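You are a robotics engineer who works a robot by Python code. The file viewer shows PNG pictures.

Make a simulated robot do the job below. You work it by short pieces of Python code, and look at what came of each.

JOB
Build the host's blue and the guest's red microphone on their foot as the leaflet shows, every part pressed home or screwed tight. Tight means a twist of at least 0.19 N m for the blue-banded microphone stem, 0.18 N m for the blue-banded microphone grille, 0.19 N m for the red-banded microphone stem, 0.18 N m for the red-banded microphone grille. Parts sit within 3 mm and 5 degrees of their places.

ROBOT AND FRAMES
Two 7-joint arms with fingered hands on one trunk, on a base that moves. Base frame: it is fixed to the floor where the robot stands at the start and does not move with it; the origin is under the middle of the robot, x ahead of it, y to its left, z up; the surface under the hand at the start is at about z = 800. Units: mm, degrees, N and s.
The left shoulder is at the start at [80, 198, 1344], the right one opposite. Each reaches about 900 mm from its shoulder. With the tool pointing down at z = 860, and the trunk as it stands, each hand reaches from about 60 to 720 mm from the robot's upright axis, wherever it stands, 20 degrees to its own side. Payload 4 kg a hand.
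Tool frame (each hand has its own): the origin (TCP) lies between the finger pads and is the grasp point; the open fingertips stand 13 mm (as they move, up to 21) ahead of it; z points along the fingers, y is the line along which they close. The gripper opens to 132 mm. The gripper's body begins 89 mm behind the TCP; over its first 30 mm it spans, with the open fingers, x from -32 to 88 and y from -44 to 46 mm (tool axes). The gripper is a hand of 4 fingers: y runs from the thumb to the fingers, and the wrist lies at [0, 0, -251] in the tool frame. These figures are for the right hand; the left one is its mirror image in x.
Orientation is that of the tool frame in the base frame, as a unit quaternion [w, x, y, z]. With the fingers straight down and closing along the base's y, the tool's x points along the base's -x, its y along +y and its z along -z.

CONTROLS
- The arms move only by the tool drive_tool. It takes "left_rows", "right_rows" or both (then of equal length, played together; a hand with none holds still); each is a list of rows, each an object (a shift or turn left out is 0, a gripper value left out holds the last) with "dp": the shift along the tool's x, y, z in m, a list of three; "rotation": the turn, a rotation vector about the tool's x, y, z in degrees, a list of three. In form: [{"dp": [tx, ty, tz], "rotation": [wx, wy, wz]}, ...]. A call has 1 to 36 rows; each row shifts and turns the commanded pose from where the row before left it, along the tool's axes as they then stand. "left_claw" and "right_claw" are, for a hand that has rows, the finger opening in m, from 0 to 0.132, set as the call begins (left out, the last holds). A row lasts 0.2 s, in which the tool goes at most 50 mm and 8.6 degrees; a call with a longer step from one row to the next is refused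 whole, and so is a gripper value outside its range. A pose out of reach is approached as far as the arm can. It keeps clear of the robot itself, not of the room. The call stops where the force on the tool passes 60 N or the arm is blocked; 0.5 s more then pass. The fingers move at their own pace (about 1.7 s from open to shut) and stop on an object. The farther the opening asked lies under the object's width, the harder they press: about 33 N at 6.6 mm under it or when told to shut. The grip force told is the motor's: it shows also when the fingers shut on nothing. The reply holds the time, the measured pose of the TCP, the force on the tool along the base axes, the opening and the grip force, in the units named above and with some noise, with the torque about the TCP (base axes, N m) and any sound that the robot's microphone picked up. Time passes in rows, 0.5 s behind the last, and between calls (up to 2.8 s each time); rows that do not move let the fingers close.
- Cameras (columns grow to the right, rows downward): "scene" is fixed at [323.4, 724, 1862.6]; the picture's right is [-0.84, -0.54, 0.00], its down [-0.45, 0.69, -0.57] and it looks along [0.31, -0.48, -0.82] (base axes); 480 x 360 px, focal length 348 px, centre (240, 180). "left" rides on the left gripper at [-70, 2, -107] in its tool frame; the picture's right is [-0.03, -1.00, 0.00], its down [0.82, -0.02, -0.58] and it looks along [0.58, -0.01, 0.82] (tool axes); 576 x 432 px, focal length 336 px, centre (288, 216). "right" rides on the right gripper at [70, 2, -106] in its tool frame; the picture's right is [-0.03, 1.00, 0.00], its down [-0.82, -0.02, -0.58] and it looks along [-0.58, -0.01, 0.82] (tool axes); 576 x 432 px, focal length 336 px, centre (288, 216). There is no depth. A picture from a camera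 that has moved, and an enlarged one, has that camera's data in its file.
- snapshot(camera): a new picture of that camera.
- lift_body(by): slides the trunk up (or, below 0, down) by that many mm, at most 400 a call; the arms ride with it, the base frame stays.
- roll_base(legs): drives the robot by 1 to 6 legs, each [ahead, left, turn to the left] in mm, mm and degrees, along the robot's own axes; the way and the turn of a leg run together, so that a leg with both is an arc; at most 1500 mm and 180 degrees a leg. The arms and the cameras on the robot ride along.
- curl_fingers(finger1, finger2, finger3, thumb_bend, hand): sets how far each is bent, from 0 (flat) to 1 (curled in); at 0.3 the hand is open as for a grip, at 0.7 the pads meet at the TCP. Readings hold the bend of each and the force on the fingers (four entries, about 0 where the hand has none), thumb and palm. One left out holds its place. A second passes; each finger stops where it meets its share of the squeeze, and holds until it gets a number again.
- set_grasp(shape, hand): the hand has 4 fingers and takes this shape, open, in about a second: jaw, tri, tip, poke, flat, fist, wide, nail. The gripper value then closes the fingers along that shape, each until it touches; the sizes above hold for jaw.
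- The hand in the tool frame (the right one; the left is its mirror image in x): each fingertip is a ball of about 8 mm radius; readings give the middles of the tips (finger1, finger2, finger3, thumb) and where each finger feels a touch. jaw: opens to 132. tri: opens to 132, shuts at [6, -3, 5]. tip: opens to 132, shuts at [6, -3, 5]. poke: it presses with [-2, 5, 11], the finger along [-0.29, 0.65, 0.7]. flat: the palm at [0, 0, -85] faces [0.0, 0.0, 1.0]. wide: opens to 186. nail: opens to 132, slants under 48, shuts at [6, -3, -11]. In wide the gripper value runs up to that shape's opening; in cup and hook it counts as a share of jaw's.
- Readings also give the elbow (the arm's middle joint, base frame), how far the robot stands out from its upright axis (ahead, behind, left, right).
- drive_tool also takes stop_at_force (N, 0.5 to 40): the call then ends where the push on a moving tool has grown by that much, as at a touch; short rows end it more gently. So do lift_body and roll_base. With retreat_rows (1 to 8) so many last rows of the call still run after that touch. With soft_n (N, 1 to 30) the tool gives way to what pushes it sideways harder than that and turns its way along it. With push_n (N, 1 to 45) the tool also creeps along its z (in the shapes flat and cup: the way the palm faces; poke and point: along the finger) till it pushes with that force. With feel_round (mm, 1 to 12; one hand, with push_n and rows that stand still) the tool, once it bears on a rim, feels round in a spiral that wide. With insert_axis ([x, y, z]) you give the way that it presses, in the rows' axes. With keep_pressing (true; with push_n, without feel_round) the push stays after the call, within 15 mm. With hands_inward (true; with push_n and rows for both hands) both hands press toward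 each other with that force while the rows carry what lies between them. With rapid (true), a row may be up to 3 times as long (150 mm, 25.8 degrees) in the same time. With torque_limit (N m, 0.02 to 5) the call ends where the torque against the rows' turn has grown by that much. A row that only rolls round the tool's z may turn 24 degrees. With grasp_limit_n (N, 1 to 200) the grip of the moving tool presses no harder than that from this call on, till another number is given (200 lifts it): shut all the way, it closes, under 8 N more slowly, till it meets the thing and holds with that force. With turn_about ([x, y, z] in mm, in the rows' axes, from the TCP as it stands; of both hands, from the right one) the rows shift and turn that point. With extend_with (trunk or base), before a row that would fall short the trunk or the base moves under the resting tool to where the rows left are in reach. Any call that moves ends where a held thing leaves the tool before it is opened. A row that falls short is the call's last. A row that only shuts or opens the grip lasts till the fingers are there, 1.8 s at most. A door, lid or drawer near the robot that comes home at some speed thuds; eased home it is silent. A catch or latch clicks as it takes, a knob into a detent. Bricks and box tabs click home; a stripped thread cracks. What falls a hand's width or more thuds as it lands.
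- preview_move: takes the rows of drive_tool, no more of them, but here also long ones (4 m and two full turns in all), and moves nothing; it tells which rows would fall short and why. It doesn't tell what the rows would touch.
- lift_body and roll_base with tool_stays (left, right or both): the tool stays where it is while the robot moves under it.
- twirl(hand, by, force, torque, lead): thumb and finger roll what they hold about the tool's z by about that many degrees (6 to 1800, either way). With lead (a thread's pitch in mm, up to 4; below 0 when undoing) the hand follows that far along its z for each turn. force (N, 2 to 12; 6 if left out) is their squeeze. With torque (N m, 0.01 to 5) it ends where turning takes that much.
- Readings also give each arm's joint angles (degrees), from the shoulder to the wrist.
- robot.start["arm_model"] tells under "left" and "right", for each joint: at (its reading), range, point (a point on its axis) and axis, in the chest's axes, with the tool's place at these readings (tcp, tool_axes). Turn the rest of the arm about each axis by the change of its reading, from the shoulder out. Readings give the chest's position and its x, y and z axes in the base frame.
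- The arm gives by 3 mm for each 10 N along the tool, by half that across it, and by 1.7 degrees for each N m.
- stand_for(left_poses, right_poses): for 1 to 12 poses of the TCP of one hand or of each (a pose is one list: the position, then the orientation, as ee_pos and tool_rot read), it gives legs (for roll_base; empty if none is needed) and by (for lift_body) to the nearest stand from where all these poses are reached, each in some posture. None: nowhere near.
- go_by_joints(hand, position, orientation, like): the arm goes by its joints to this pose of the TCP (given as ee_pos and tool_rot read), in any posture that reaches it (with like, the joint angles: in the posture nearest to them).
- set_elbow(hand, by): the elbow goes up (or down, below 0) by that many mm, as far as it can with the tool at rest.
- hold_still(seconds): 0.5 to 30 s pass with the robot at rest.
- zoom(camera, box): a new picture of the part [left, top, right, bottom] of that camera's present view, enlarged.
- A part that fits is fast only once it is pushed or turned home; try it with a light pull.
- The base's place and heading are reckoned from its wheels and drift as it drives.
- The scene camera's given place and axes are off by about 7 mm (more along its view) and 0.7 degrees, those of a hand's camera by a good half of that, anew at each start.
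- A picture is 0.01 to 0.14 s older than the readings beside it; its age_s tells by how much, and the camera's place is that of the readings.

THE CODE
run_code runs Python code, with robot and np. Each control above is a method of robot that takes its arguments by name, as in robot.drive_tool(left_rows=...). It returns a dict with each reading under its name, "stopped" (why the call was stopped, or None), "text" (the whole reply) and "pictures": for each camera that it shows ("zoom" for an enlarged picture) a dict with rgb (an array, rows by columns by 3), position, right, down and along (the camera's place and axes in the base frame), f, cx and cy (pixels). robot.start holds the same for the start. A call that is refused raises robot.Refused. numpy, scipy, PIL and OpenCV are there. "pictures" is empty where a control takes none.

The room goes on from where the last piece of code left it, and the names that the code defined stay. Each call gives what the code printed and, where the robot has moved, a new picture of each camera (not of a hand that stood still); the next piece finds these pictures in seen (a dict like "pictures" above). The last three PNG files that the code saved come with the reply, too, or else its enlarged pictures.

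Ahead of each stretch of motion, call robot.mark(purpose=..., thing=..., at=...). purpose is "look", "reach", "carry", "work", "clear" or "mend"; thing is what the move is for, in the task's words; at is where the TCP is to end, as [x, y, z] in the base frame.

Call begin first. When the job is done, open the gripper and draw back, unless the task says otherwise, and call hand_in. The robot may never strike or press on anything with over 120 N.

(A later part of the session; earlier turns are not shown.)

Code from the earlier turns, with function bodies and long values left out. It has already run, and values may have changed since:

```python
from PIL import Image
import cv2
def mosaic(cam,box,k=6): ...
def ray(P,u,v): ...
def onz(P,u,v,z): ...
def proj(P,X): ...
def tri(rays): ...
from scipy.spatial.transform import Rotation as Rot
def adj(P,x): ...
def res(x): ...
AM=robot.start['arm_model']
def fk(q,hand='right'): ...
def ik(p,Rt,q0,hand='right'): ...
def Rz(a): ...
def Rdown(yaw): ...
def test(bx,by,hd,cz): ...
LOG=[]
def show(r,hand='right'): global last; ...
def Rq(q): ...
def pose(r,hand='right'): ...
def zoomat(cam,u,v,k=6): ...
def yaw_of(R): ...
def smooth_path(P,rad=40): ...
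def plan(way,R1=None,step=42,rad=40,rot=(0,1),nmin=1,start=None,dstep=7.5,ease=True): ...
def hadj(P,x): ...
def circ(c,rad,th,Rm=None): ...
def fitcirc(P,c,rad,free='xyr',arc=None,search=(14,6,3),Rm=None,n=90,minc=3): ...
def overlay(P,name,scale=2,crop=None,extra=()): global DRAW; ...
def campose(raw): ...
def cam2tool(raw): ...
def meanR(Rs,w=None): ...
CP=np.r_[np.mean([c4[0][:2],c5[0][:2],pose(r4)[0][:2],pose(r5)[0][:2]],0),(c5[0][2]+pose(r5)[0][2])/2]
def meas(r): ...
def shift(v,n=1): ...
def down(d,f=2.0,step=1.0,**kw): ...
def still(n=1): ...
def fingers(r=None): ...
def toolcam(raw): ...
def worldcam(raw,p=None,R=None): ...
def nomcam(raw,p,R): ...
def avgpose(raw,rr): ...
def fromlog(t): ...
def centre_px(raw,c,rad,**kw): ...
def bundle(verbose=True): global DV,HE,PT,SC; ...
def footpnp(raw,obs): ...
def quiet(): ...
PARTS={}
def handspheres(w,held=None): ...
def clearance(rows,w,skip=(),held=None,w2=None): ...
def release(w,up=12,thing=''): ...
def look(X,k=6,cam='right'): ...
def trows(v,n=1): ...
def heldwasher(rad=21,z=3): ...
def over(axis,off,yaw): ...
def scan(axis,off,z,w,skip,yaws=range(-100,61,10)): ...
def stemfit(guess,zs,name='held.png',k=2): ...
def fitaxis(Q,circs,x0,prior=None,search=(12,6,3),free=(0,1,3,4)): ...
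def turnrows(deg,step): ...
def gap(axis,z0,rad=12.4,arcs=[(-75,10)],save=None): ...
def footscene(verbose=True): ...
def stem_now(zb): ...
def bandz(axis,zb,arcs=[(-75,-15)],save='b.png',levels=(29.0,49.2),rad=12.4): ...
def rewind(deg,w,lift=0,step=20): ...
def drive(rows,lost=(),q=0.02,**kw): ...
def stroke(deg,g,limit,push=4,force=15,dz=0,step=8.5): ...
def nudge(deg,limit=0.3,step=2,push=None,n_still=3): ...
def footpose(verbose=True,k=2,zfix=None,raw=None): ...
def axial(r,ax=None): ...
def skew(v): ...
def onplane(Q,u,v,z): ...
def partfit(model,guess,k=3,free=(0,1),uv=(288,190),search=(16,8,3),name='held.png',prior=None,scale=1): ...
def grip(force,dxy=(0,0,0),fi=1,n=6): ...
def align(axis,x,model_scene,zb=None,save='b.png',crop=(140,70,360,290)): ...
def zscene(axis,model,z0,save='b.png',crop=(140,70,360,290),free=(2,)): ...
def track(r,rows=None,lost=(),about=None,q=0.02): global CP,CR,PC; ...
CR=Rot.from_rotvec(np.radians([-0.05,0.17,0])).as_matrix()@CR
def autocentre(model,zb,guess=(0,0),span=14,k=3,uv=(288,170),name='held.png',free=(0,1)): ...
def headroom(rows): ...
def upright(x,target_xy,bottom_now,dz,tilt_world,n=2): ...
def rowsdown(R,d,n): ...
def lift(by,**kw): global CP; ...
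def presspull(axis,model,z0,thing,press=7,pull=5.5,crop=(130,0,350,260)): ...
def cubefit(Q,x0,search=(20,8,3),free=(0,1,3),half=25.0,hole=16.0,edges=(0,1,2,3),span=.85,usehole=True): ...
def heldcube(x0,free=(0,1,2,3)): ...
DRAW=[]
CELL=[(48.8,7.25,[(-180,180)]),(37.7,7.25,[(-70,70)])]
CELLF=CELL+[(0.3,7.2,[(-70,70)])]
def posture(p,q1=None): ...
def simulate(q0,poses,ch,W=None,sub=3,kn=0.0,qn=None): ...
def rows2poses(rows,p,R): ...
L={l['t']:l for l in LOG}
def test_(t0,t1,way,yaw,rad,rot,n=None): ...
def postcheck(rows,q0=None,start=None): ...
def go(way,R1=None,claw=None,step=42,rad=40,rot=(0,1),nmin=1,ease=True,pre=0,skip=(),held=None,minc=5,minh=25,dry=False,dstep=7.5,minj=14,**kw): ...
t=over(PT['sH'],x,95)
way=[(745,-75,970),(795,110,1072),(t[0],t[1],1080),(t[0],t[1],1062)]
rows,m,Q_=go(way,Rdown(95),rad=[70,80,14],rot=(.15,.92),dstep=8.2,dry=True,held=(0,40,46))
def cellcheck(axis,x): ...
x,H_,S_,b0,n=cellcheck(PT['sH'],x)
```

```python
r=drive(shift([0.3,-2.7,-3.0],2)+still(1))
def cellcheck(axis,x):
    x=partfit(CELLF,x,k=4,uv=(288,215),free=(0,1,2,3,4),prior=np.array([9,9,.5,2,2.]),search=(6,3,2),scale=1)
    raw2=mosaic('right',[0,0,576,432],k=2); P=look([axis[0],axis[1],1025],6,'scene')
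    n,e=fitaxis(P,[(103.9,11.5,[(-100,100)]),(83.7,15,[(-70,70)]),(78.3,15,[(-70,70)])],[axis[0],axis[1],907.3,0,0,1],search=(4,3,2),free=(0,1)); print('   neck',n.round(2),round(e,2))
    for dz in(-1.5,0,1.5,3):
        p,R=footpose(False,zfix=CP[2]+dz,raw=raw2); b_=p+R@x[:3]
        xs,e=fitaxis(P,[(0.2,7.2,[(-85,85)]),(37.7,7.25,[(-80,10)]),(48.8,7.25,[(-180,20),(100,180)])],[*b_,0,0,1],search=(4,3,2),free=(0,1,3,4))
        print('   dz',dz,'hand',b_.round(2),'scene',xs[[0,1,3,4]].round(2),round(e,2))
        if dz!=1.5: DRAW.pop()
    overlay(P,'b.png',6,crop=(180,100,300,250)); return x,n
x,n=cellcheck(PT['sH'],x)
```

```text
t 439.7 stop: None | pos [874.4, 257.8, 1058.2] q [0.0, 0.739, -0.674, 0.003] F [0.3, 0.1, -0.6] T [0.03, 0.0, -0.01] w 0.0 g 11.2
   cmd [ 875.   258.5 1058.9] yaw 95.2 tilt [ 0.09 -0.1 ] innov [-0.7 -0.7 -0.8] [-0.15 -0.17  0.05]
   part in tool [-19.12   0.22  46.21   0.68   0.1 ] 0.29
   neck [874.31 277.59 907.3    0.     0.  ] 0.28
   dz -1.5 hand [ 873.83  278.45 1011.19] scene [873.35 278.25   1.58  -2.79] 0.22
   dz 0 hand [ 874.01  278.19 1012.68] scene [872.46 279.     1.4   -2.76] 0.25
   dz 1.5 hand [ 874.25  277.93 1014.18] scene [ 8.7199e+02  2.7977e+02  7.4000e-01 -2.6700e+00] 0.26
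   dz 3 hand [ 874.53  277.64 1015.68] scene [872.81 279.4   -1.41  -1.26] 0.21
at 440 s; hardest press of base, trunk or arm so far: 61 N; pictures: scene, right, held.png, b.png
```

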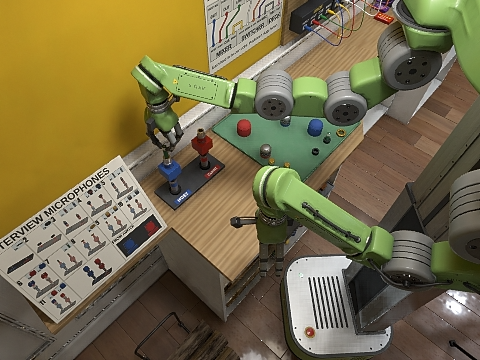

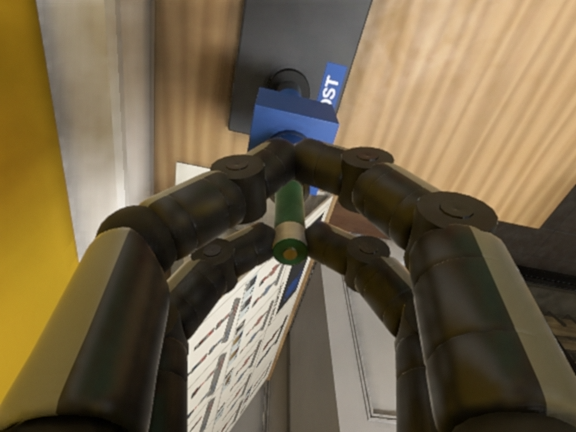

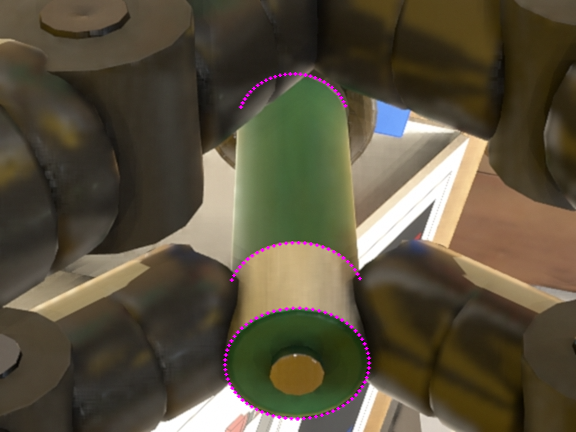

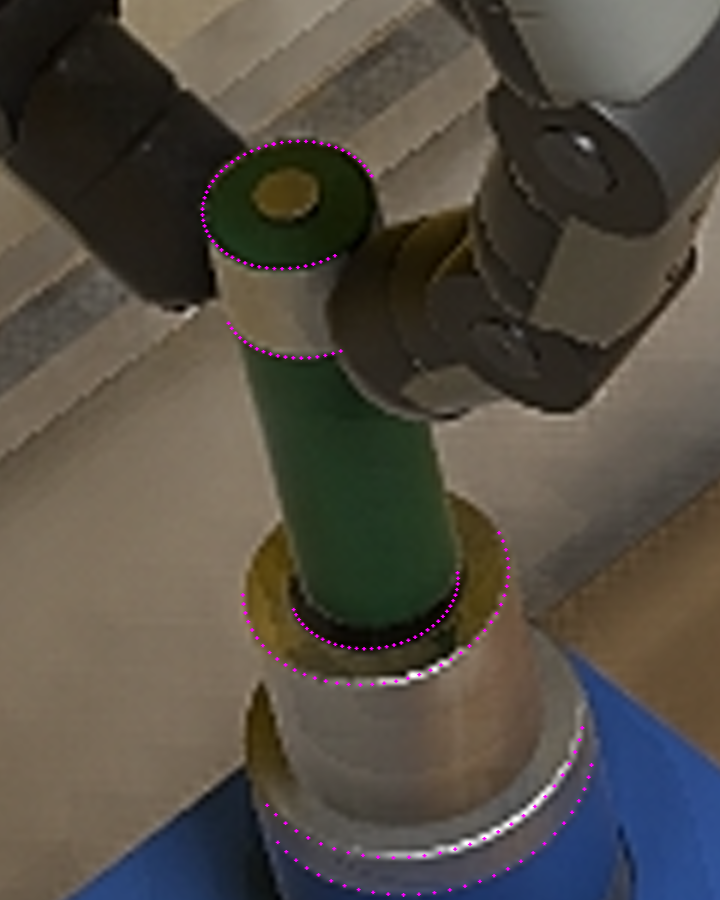

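```python
P=look([874,277.6,1025],6,'scene'); DRAW=[]
for z in(1013,1014,1015):
    xs,e=fitaxis(P,[(0.2,7.2,[(-60,60)]),(37.7,7.25,[(-80,10)]),(48.8,7.25,[(-180,20),(100,180)])],[874.2+(1014-z)*.55,277.6-(1014-z)*.45,z,0,0,1],search=(1.5,1.5,1.5),free=(0,1,3,4)); print(xs.round(2),e)
    if z!=1014: DRAW.pop()
overlay(P,'b.png',8,crop=(200,115,290,230))
raw=zoomat('right',289,187,6); Q=toolcam(raw)
for z in (47.5,48.5,49.5):
    a,e=fitcirc(Q,[-18.6,0.3,z],11.5,free='xy',arc=[(70,125),(235,262)],search=(12,5,3)); print(a.round(2),e)
    if z!=48.5: DRAW.pop()
b,e=fitcirc(Q,[-19,0.2,45.9],7.15,free='xy',arc=[(5,85)],search=(6,4,3)); print('cell',b.round(2),e)
overlay(Q,'a.png',2)
```

```text
[ 8.7426e+02  2.7689e+02  1.0130e+03 -7.8000e-01  6.0000e-02] 0.11578794374161856
[ 8.7365e+02  2.7740e+02  1.0140e+03 -8.8000e-01  8.0000e-02] 0.13289025944321642
[ 8.7301e+02  2.7791e+02  1.0150e+03 -9.0000e-01  1.0000e-01] 0.1222849631329284
[-18.61  -0.18  47.5   11.5 ] 0.2519324914669038
[-19.36  -0.17  48.5   11.5 ] 0.16984883540670462
[-18.87   0.34  49.5   11.5 ] 0.8375581812433726
cell [-18.94   0.06  45.9    7.15] 0.28811079433450126
at 440 s; hardest press of base, trunk or arm so far: 61 N; pictures: b.png, a.png
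```

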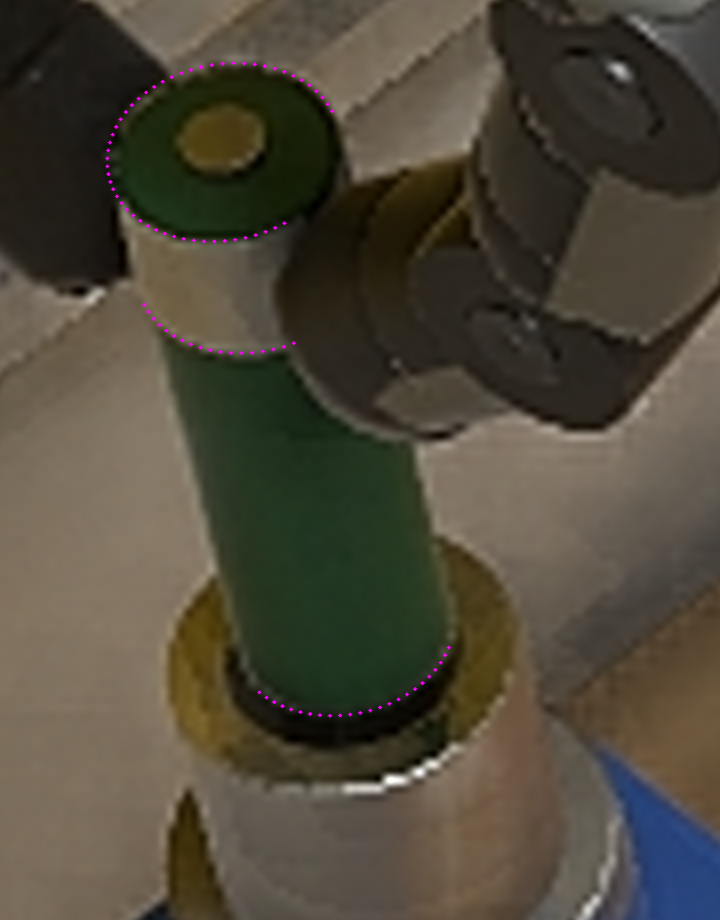

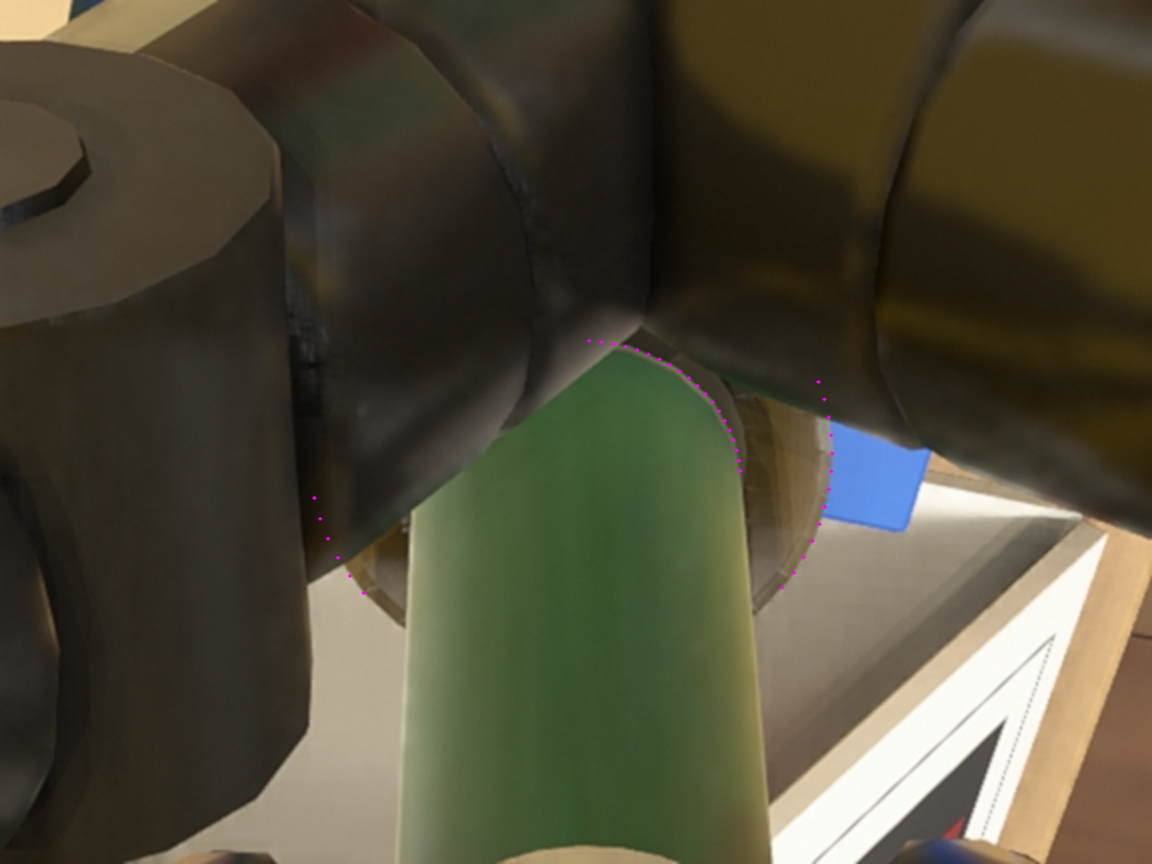

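```python
z0=CP[2]
r=drive(shift([0.3,0.3,-1])+shift([0,0,-6],6)+shift([0,0,-21],7)+shift([0,0,-6],4),lost='z',stop_at_force=2.5); fingers(); print('sank',z0-CP[2])
x=partfit(CELL,x,k=4,uv=(288,215),free=(0,1,2,3,4),prior=np.array([9,9,2,2,2.]),search=(10,4,2),scale=1)
P=look([874,277.6,1015],6,'scene'); overlay(P,'b.png',5,crop=(170,110,310,250))
```

```text
t 443.8 stop: None | pos [875.2, 258.7, 1025.2] q [0.001, 0.739, -0.674, 0.003] F [0.1, -0.2, -0.9] T [-0.03, 0.03, -0.02] w 0.0 g 11.2
   cmd [ 875.3  258.8 1025.2] yaw 95.2 tilt [ 0.13 -0.16] innov [-0.1 -0.1  0.3] [-0.22 -0.08  0.05]
   tips [[18.2, 7.4, 5.2], [-18.2, 11.7, 5.2], [-17.7, -12.4, 5.1], [19.0, -3.3, 4.9]] ff [0.0, 10.2, 10.1, 0.0, 0.1, 0.0] touch [None, [-19.1, 6.9, 5.0], [-17.5, -6.9, 4.9], None]
sank 33.72990847922392
   part in tool [-18.27   0.06  45.97  -0.1    0.26] 0.15
at 444 s; hardest press of base, trunk or arm so far: 61 N; pictures: scene, right, held.png, b.png
```

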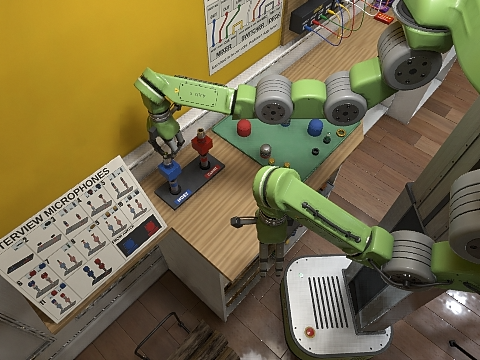

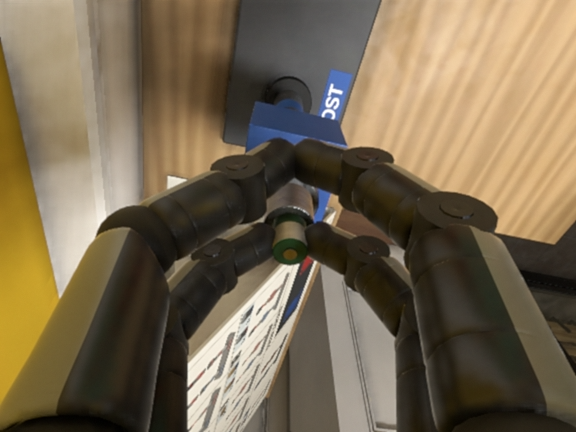

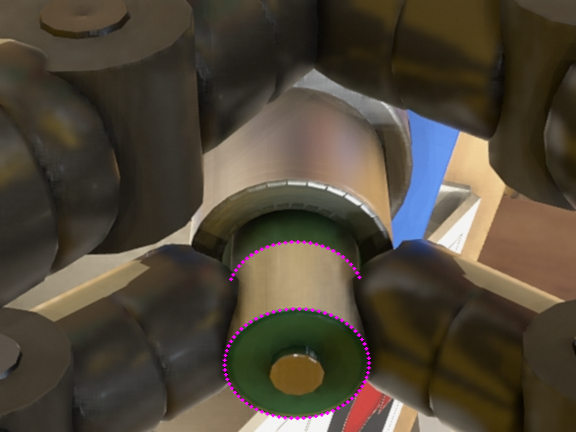

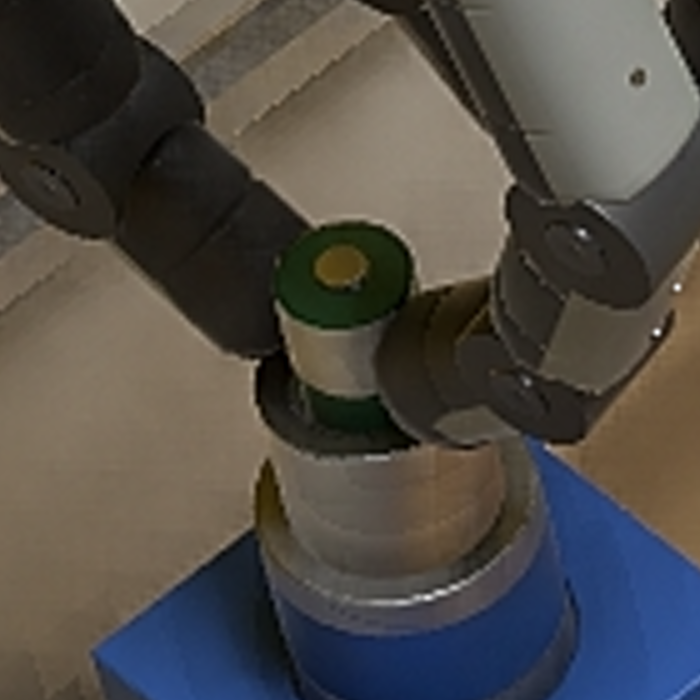

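```python
import inspect
print(CP, yaw_of(CR))
for k in ['ee_pos','tool_rot']: 
    print([ (kk,v) for kk,v in last.items() if k in kk])
print(last['text'])
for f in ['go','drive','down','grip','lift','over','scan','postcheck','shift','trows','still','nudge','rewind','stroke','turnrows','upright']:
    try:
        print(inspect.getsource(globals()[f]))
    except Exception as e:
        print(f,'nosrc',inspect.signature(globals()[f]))
print(PARTS)
```

```text
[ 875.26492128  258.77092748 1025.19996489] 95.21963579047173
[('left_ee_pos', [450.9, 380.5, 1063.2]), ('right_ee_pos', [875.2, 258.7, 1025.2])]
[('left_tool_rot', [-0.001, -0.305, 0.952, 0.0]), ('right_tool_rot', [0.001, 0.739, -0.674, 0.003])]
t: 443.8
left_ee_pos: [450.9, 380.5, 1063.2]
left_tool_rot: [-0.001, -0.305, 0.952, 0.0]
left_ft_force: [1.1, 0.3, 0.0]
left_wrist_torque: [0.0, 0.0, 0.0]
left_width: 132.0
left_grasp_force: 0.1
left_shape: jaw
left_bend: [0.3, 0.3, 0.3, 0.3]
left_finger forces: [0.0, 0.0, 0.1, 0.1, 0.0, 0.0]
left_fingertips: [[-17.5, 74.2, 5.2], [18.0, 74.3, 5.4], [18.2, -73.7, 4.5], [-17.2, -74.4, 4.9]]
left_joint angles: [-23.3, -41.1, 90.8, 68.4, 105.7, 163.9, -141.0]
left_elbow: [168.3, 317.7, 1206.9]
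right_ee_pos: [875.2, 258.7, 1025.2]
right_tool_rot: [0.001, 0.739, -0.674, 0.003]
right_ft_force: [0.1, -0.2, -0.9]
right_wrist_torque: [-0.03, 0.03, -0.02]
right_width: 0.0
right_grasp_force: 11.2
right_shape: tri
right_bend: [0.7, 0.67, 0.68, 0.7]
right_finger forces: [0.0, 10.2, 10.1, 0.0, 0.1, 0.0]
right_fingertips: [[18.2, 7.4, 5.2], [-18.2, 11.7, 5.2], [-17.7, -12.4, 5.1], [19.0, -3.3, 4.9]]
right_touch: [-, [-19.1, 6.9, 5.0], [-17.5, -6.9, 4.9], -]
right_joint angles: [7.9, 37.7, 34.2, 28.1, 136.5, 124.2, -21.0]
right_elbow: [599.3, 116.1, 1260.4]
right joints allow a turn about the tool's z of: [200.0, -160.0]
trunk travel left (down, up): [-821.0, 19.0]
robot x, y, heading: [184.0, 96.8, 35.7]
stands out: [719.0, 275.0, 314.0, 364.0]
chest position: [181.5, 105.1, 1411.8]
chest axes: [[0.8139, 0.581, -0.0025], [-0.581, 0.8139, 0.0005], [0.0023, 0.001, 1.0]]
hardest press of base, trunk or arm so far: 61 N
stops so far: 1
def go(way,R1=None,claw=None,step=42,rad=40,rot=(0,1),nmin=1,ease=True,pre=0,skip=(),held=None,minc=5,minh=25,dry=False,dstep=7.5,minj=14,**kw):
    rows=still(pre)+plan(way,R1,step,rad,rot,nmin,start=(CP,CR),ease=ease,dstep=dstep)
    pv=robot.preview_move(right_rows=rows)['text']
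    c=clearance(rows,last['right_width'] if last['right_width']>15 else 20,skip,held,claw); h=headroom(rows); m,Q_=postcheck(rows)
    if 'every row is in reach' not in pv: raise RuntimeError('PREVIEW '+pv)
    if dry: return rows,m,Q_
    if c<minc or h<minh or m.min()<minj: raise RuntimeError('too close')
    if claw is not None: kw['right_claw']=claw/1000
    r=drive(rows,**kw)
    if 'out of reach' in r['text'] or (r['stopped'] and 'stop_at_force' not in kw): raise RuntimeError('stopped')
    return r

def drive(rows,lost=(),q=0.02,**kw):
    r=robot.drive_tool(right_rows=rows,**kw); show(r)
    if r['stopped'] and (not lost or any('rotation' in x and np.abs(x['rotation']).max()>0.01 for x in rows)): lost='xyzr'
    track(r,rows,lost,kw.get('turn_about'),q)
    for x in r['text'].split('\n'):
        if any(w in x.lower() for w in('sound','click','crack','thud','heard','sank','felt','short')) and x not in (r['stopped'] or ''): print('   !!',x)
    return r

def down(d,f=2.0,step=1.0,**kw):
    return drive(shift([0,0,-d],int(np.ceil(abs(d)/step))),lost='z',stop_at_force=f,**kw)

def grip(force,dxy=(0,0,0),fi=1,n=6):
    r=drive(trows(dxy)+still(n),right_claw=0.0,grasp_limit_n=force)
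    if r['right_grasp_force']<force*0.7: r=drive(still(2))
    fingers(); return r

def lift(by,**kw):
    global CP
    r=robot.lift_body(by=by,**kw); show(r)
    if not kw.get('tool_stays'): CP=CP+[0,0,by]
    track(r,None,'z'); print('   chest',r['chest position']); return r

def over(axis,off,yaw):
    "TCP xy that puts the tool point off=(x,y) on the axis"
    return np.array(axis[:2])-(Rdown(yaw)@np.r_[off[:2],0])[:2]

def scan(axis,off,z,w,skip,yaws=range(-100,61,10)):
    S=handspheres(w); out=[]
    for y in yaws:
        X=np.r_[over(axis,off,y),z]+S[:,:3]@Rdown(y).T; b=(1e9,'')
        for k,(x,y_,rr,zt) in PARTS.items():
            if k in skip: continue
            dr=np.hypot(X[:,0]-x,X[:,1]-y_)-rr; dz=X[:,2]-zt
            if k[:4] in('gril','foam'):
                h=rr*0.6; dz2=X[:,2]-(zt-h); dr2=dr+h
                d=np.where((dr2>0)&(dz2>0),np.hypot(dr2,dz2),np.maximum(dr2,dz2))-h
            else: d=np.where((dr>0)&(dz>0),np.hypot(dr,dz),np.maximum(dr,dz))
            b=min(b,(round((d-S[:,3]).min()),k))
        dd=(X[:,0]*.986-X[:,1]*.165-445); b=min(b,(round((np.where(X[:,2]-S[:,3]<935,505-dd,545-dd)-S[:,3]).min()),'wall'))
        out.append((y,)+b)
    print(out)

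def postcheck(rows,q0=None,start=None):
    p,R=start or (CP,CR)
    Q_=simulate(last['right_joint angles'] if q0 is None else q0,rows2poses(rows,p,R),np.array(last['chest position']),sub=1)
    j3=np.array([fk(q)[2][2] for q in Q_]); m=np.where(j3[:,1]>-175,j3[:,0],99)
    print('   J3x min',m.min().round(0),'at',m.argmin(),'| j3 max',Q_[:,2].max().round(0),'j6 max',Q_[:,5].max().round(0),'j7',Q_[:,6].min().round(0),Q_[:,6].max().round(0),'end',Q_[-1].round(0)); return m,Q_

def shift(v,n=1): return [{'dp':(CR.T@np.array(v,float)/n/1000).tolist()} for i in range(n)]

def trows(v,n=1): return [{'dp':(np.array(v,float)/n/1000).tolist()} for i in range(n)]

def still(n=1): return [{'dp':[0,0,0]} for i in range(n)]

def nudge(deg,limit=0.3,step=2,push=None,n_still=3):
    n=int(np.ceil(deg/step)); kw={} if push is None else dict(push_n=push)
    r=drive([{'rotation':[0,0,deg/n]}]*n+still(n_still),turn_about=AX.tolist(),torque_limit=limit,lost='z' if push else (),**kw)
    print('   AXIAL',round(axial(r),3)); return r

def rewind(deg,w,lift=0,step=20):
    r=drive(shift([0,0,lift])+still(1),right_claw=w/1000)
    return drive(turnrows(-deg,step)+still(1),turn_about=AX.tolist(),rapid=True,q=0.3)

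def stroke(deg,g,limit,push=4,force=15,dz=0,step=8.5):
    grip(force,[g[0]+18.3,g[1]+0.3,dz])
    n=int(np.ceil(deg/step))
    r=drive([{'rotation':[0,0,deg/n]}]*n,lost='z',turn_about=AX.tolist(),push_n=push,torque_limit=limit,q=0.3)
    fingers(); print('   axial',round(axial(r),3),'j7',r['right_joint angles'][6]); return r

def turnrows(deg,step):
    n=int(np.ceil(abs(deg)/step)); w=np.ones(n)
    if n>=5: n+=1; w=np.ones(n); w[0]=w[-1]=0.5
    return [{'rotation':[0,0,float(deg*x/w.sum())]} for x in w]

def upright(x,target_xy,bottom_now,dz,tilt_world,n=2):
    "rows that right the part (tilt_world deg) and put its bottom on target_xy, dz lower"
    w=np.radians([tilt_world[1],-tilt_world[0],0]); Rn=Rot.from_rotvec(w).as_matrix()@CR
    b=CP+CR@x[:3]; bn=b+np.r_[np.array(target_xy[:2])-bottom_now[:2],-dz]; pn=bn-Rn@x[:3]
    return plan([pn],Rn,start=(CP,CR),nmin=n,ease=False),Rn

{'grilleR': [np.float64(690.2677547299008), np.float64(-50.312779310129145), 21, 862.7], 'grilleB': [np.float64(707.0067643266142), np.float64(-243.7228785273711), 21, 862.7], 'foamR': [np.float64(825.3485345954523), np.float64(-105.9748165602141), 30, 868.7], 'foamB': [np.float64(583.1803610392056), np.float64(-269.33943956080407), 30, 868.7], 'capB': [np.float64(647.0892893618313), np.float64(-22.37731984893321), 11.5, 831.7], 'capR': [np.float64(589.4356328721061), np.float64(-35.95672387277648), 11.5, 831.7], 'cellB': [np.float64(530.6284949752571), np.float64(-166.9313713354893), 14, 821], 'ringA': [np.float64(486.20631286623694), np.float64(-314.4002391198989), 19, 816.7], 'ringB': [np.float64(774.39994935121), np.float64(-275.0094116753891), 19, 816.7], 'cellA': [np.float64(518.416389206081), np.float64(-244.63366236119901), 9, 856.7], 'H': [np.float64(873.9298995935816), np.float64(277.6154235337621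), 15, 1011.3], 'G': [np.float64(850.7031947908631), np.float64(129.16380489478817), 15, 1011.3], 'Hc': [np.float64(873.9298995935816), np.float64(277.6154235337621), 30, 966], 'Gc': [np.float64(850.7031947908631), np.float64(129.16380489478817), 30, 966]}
at 444 s; hardest press of base, trunk or arm so far: 61 N; pictures: none, as the robot has not moved
```

```python
import os
from PIL import Image
s=robot.snapshot(camera='scene'); r_=robot.snapshot(camera='right')
Image.fromarray(s['pictures']['scene']['rgb']).resize((960,720),Image.LANCZOS).save('s.png')
Image.fromarray(r_['pictures']['right']['rgb']).resize((1152,864),Image.LANCZOS).save('r.png')
```

```text
at 444 s; hardest press of base, trunk or arm so far: 61 N; pictures: s.png, r.png
```

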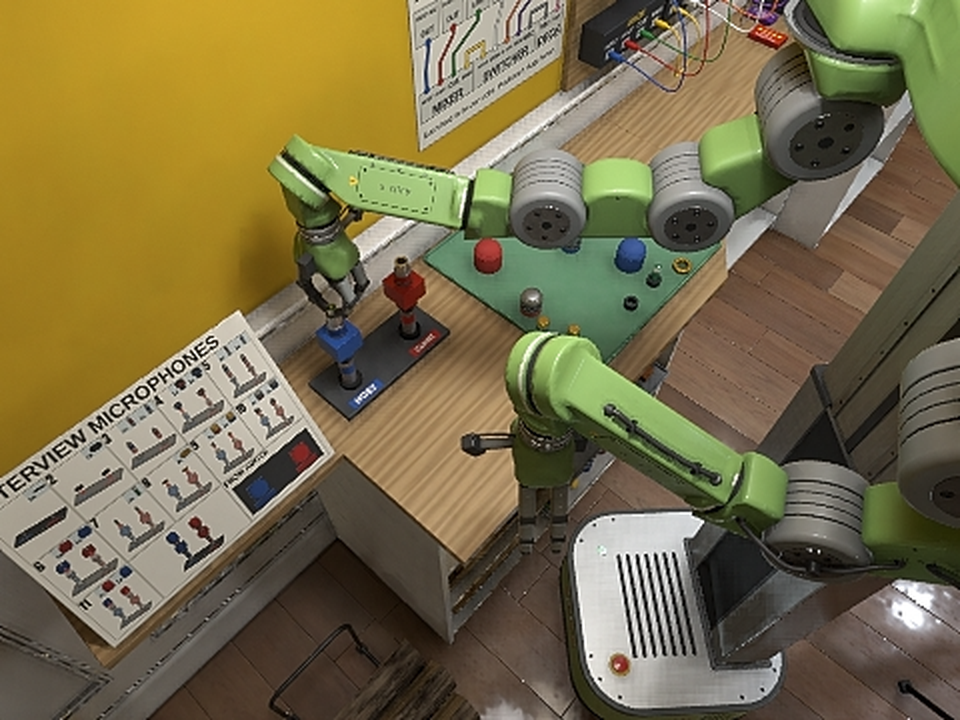

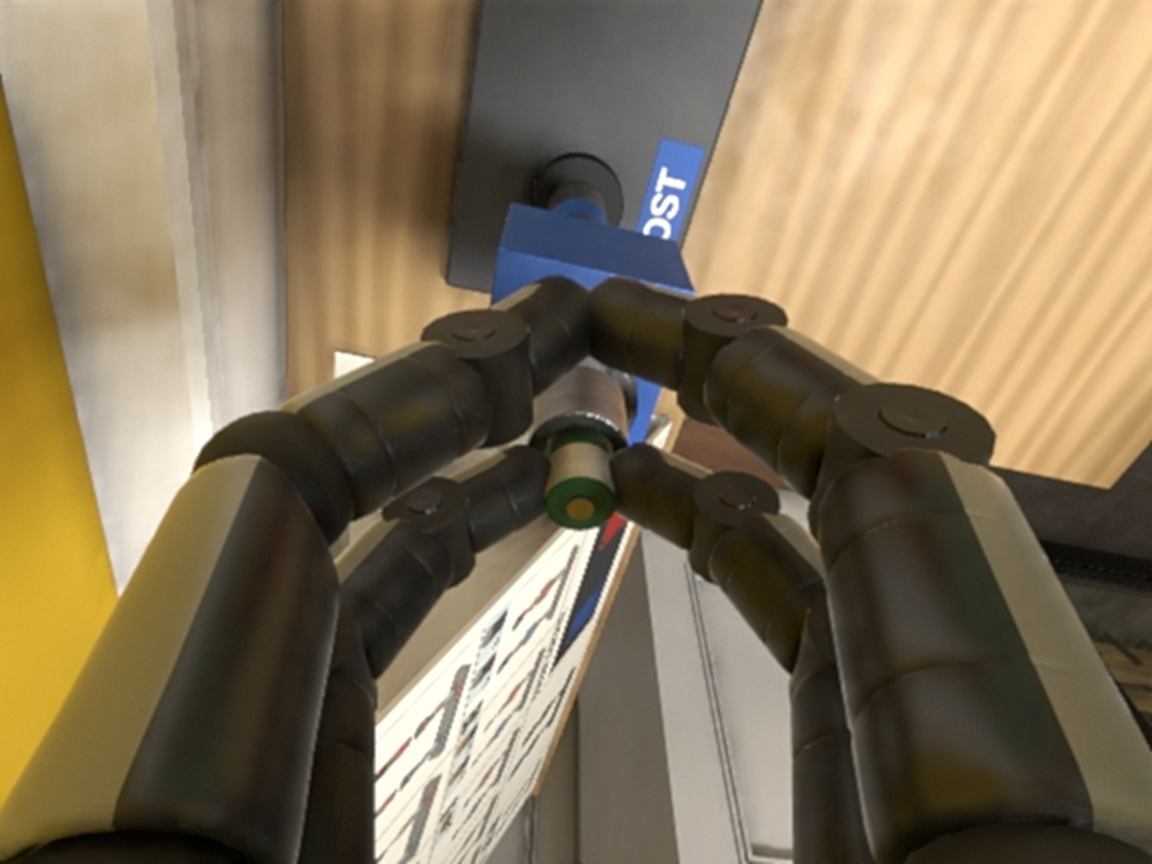

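View /workdir/runs/start0/leafR.png

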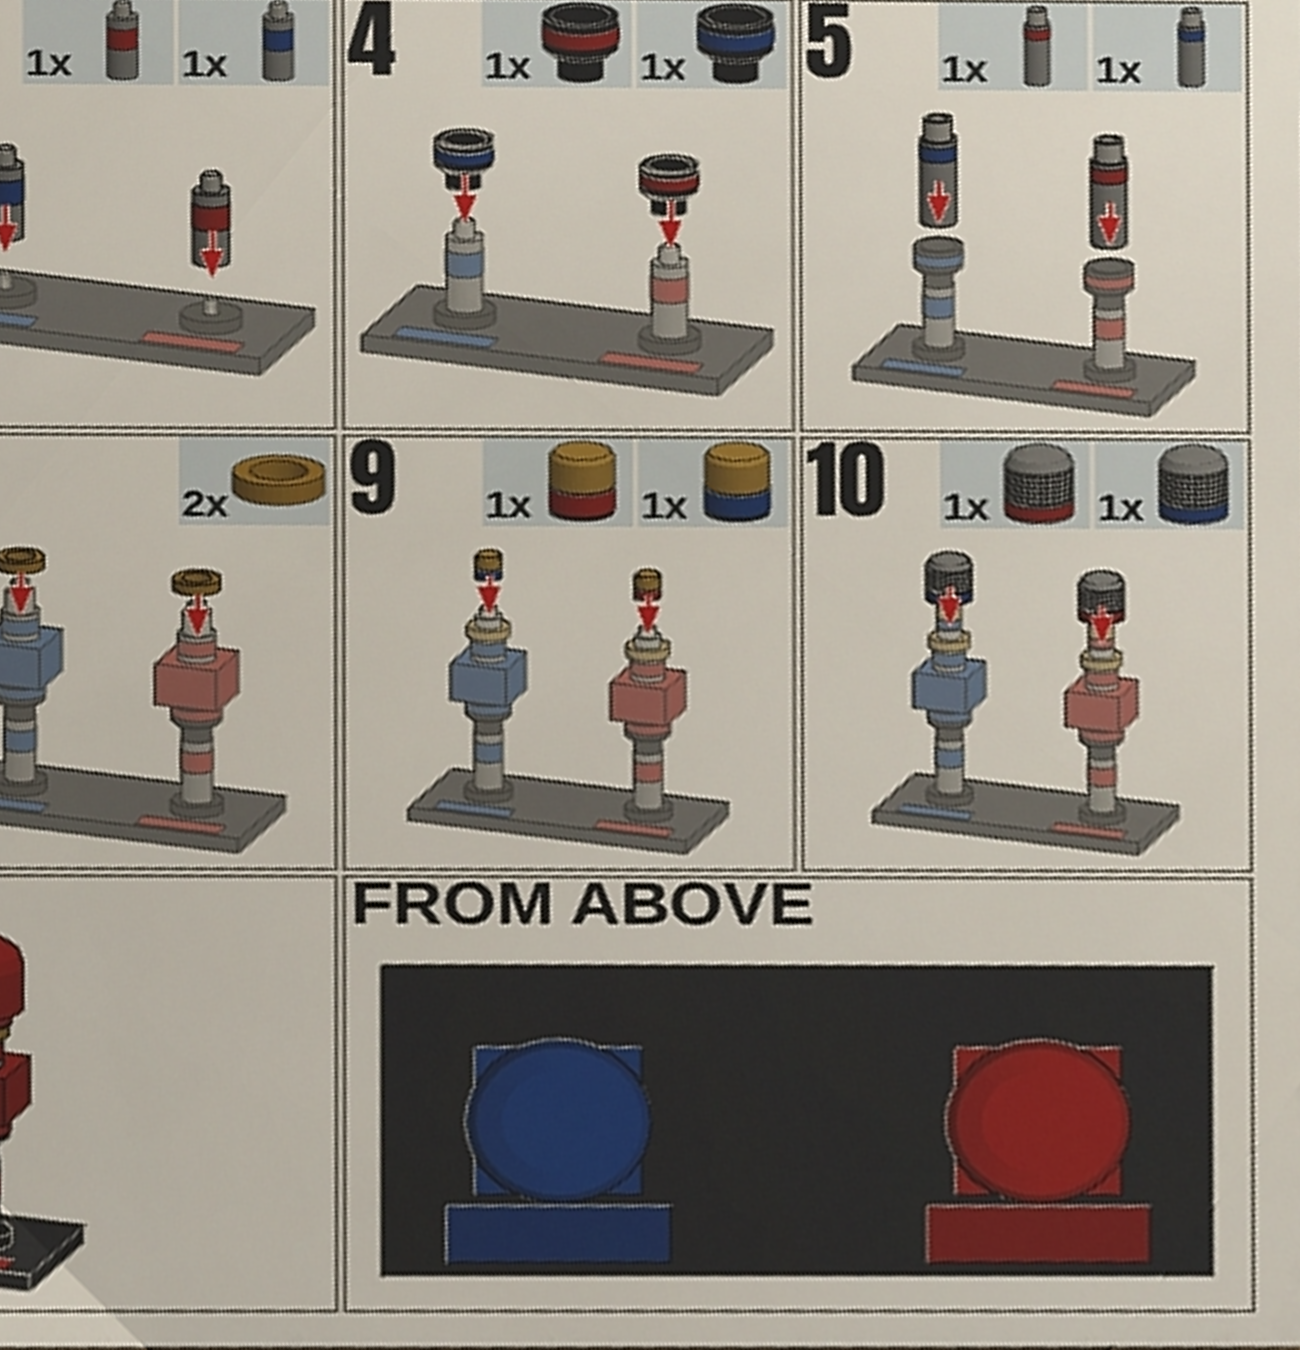

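View /workdir/runs/start0/leaf.png

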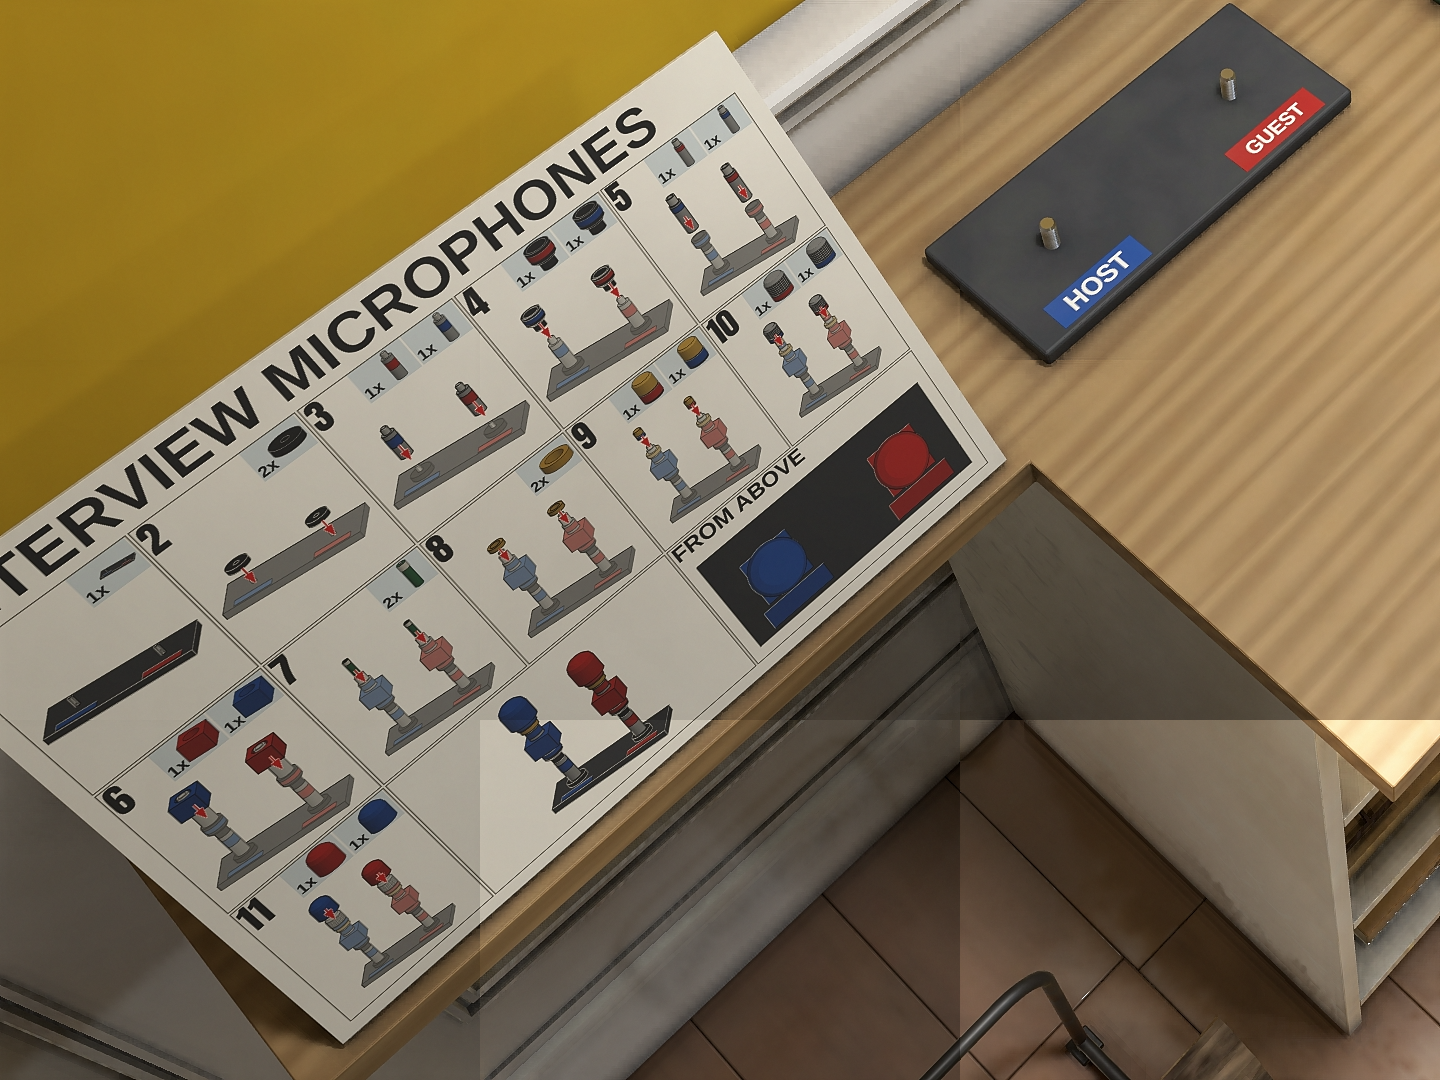

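```python
H=np.array(PT['sH'][:2]); G=np.array(PT['sG'][:2])
robot.mark(purpose='clear',thing='host cell',at=CP.round(1).tolist())
r=drive(still(2),right_claw=0.030)
fingers()
P=look([H[0],H[1],1015],6,'scene'); Image.fromarray(cv2.resize(P['rgb'],None,fx=2,fy=2,interpolation=cv2.INTER_CUBIC)).save('b.png')
raw=zoomat('right',288,215,4); Image.fromarray(raw['rgb']).save('a.png')
```

```text
t 445.0 stop: None | pos [875.0, 258.7, 1025.1] q [0.001, 0.739, -0.674, 0.002] F [-0.5, -0.3, 0.3] T [-0.01, -0.04, -0.03] w 29.4 g 0.1
   cmd [ 875.2  258.8 1025.2] yaw 95.2 tilt [ 0.12 -0.16] innov [-0.3 -0.1 -0.1] [-0.08  0.03  0.05]
   tips [[17.3, 21.8, 4.7], [-18.2, 22.9, 4.7], [-17.6, -23.0, 3.7], [19.0, -23.0, 6.1]] ff [0.1, 0.0, 0.1, 0.0, 0.1, 0.0] touch None
at 445 s; hardest press of base, trunk or arm so far: 61 N; pictures: scene, right, b.png, a.png
```

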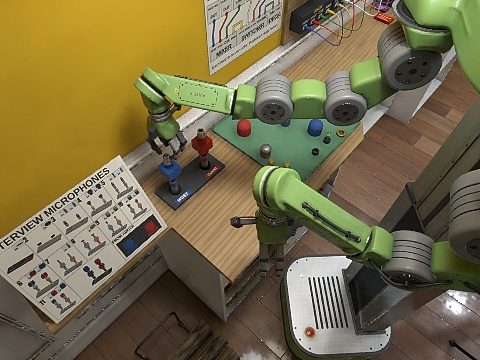

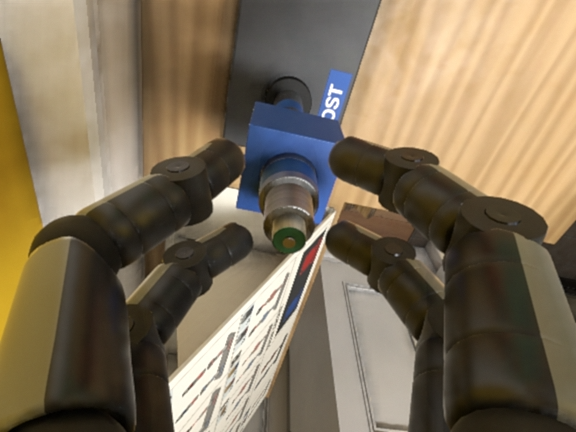

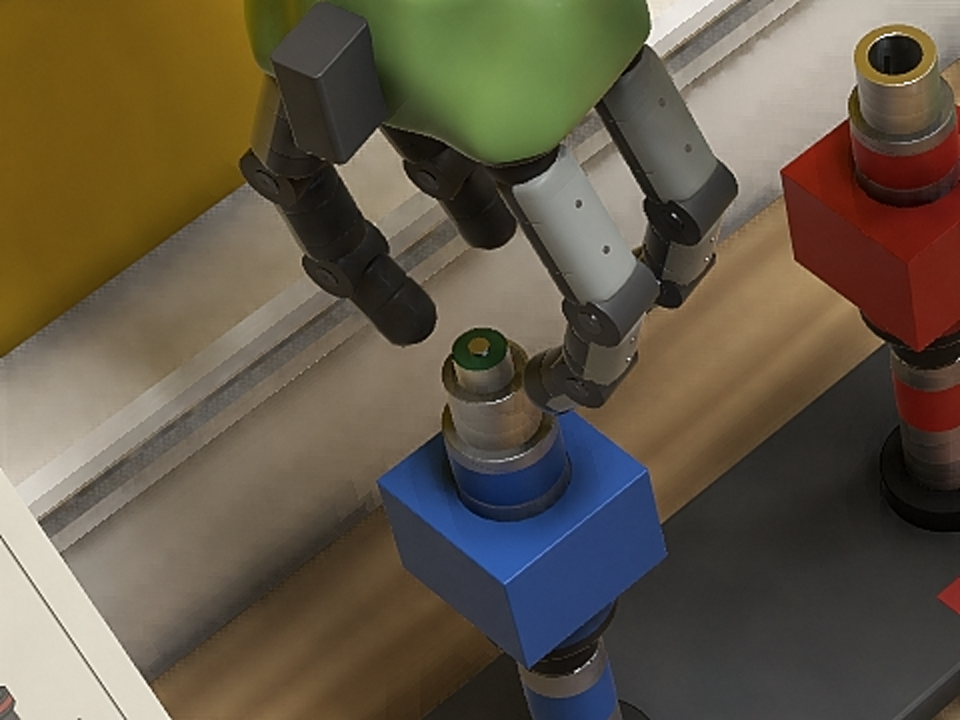

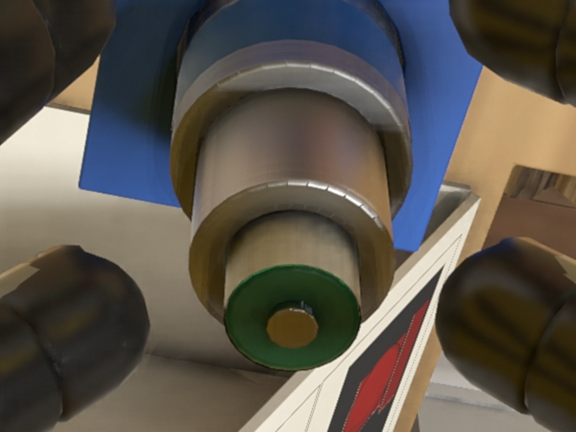

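```python
Q=toolcam(raw)
n,e=fitaxis(Q,[(20.2,11.5,[(-100,100)]),(0,15,[(-70,70)])],[-18.5,0,34,0,0,-1],search=(12,6,3),free=(0,1,2)); print('neck',n,e)
c,e=fitaxis(Q,[(0,7.25,[(-180,180)])],[n[0],n[1],n[2]-31,0,0,-1],search=(12,6,3),free=(1,2)); print('cell',c,e, 'out',n[2]-20.2-c[2])
overlay(Q,'a.png',2)
print(zscene(H,[(0,7.25,[(-180,180)])],1021,save=None))
print(zscene(H,[(0,11.5,[(-100,100)])],1011.3,save=None))
# leaflet step 7-9 in hand camera
Pm=mosaic('right',[60,220,348,432],k=4) if False else None
Image.open('leafL.png').size
```

```text
neck [-18.34829155  -0.24216779  32.81776766   0.           0.        ] 0.5932032139662192
cell [-18.34829155  -0.12681293   4.37964259   0.           0.        ] 0.45010906882206786 out 8.23812506525826
(array([ 873.93,  277.62, 1020.1 ,    0.  ,    0.  ]), 0.25)
(array([ 873.93,  277.62, 1012.26,    0.  ,    0.  ]), 0.25)
at 445 s; hardest press of base, trunk or arm so far: 61 N; pictures: a.png
```

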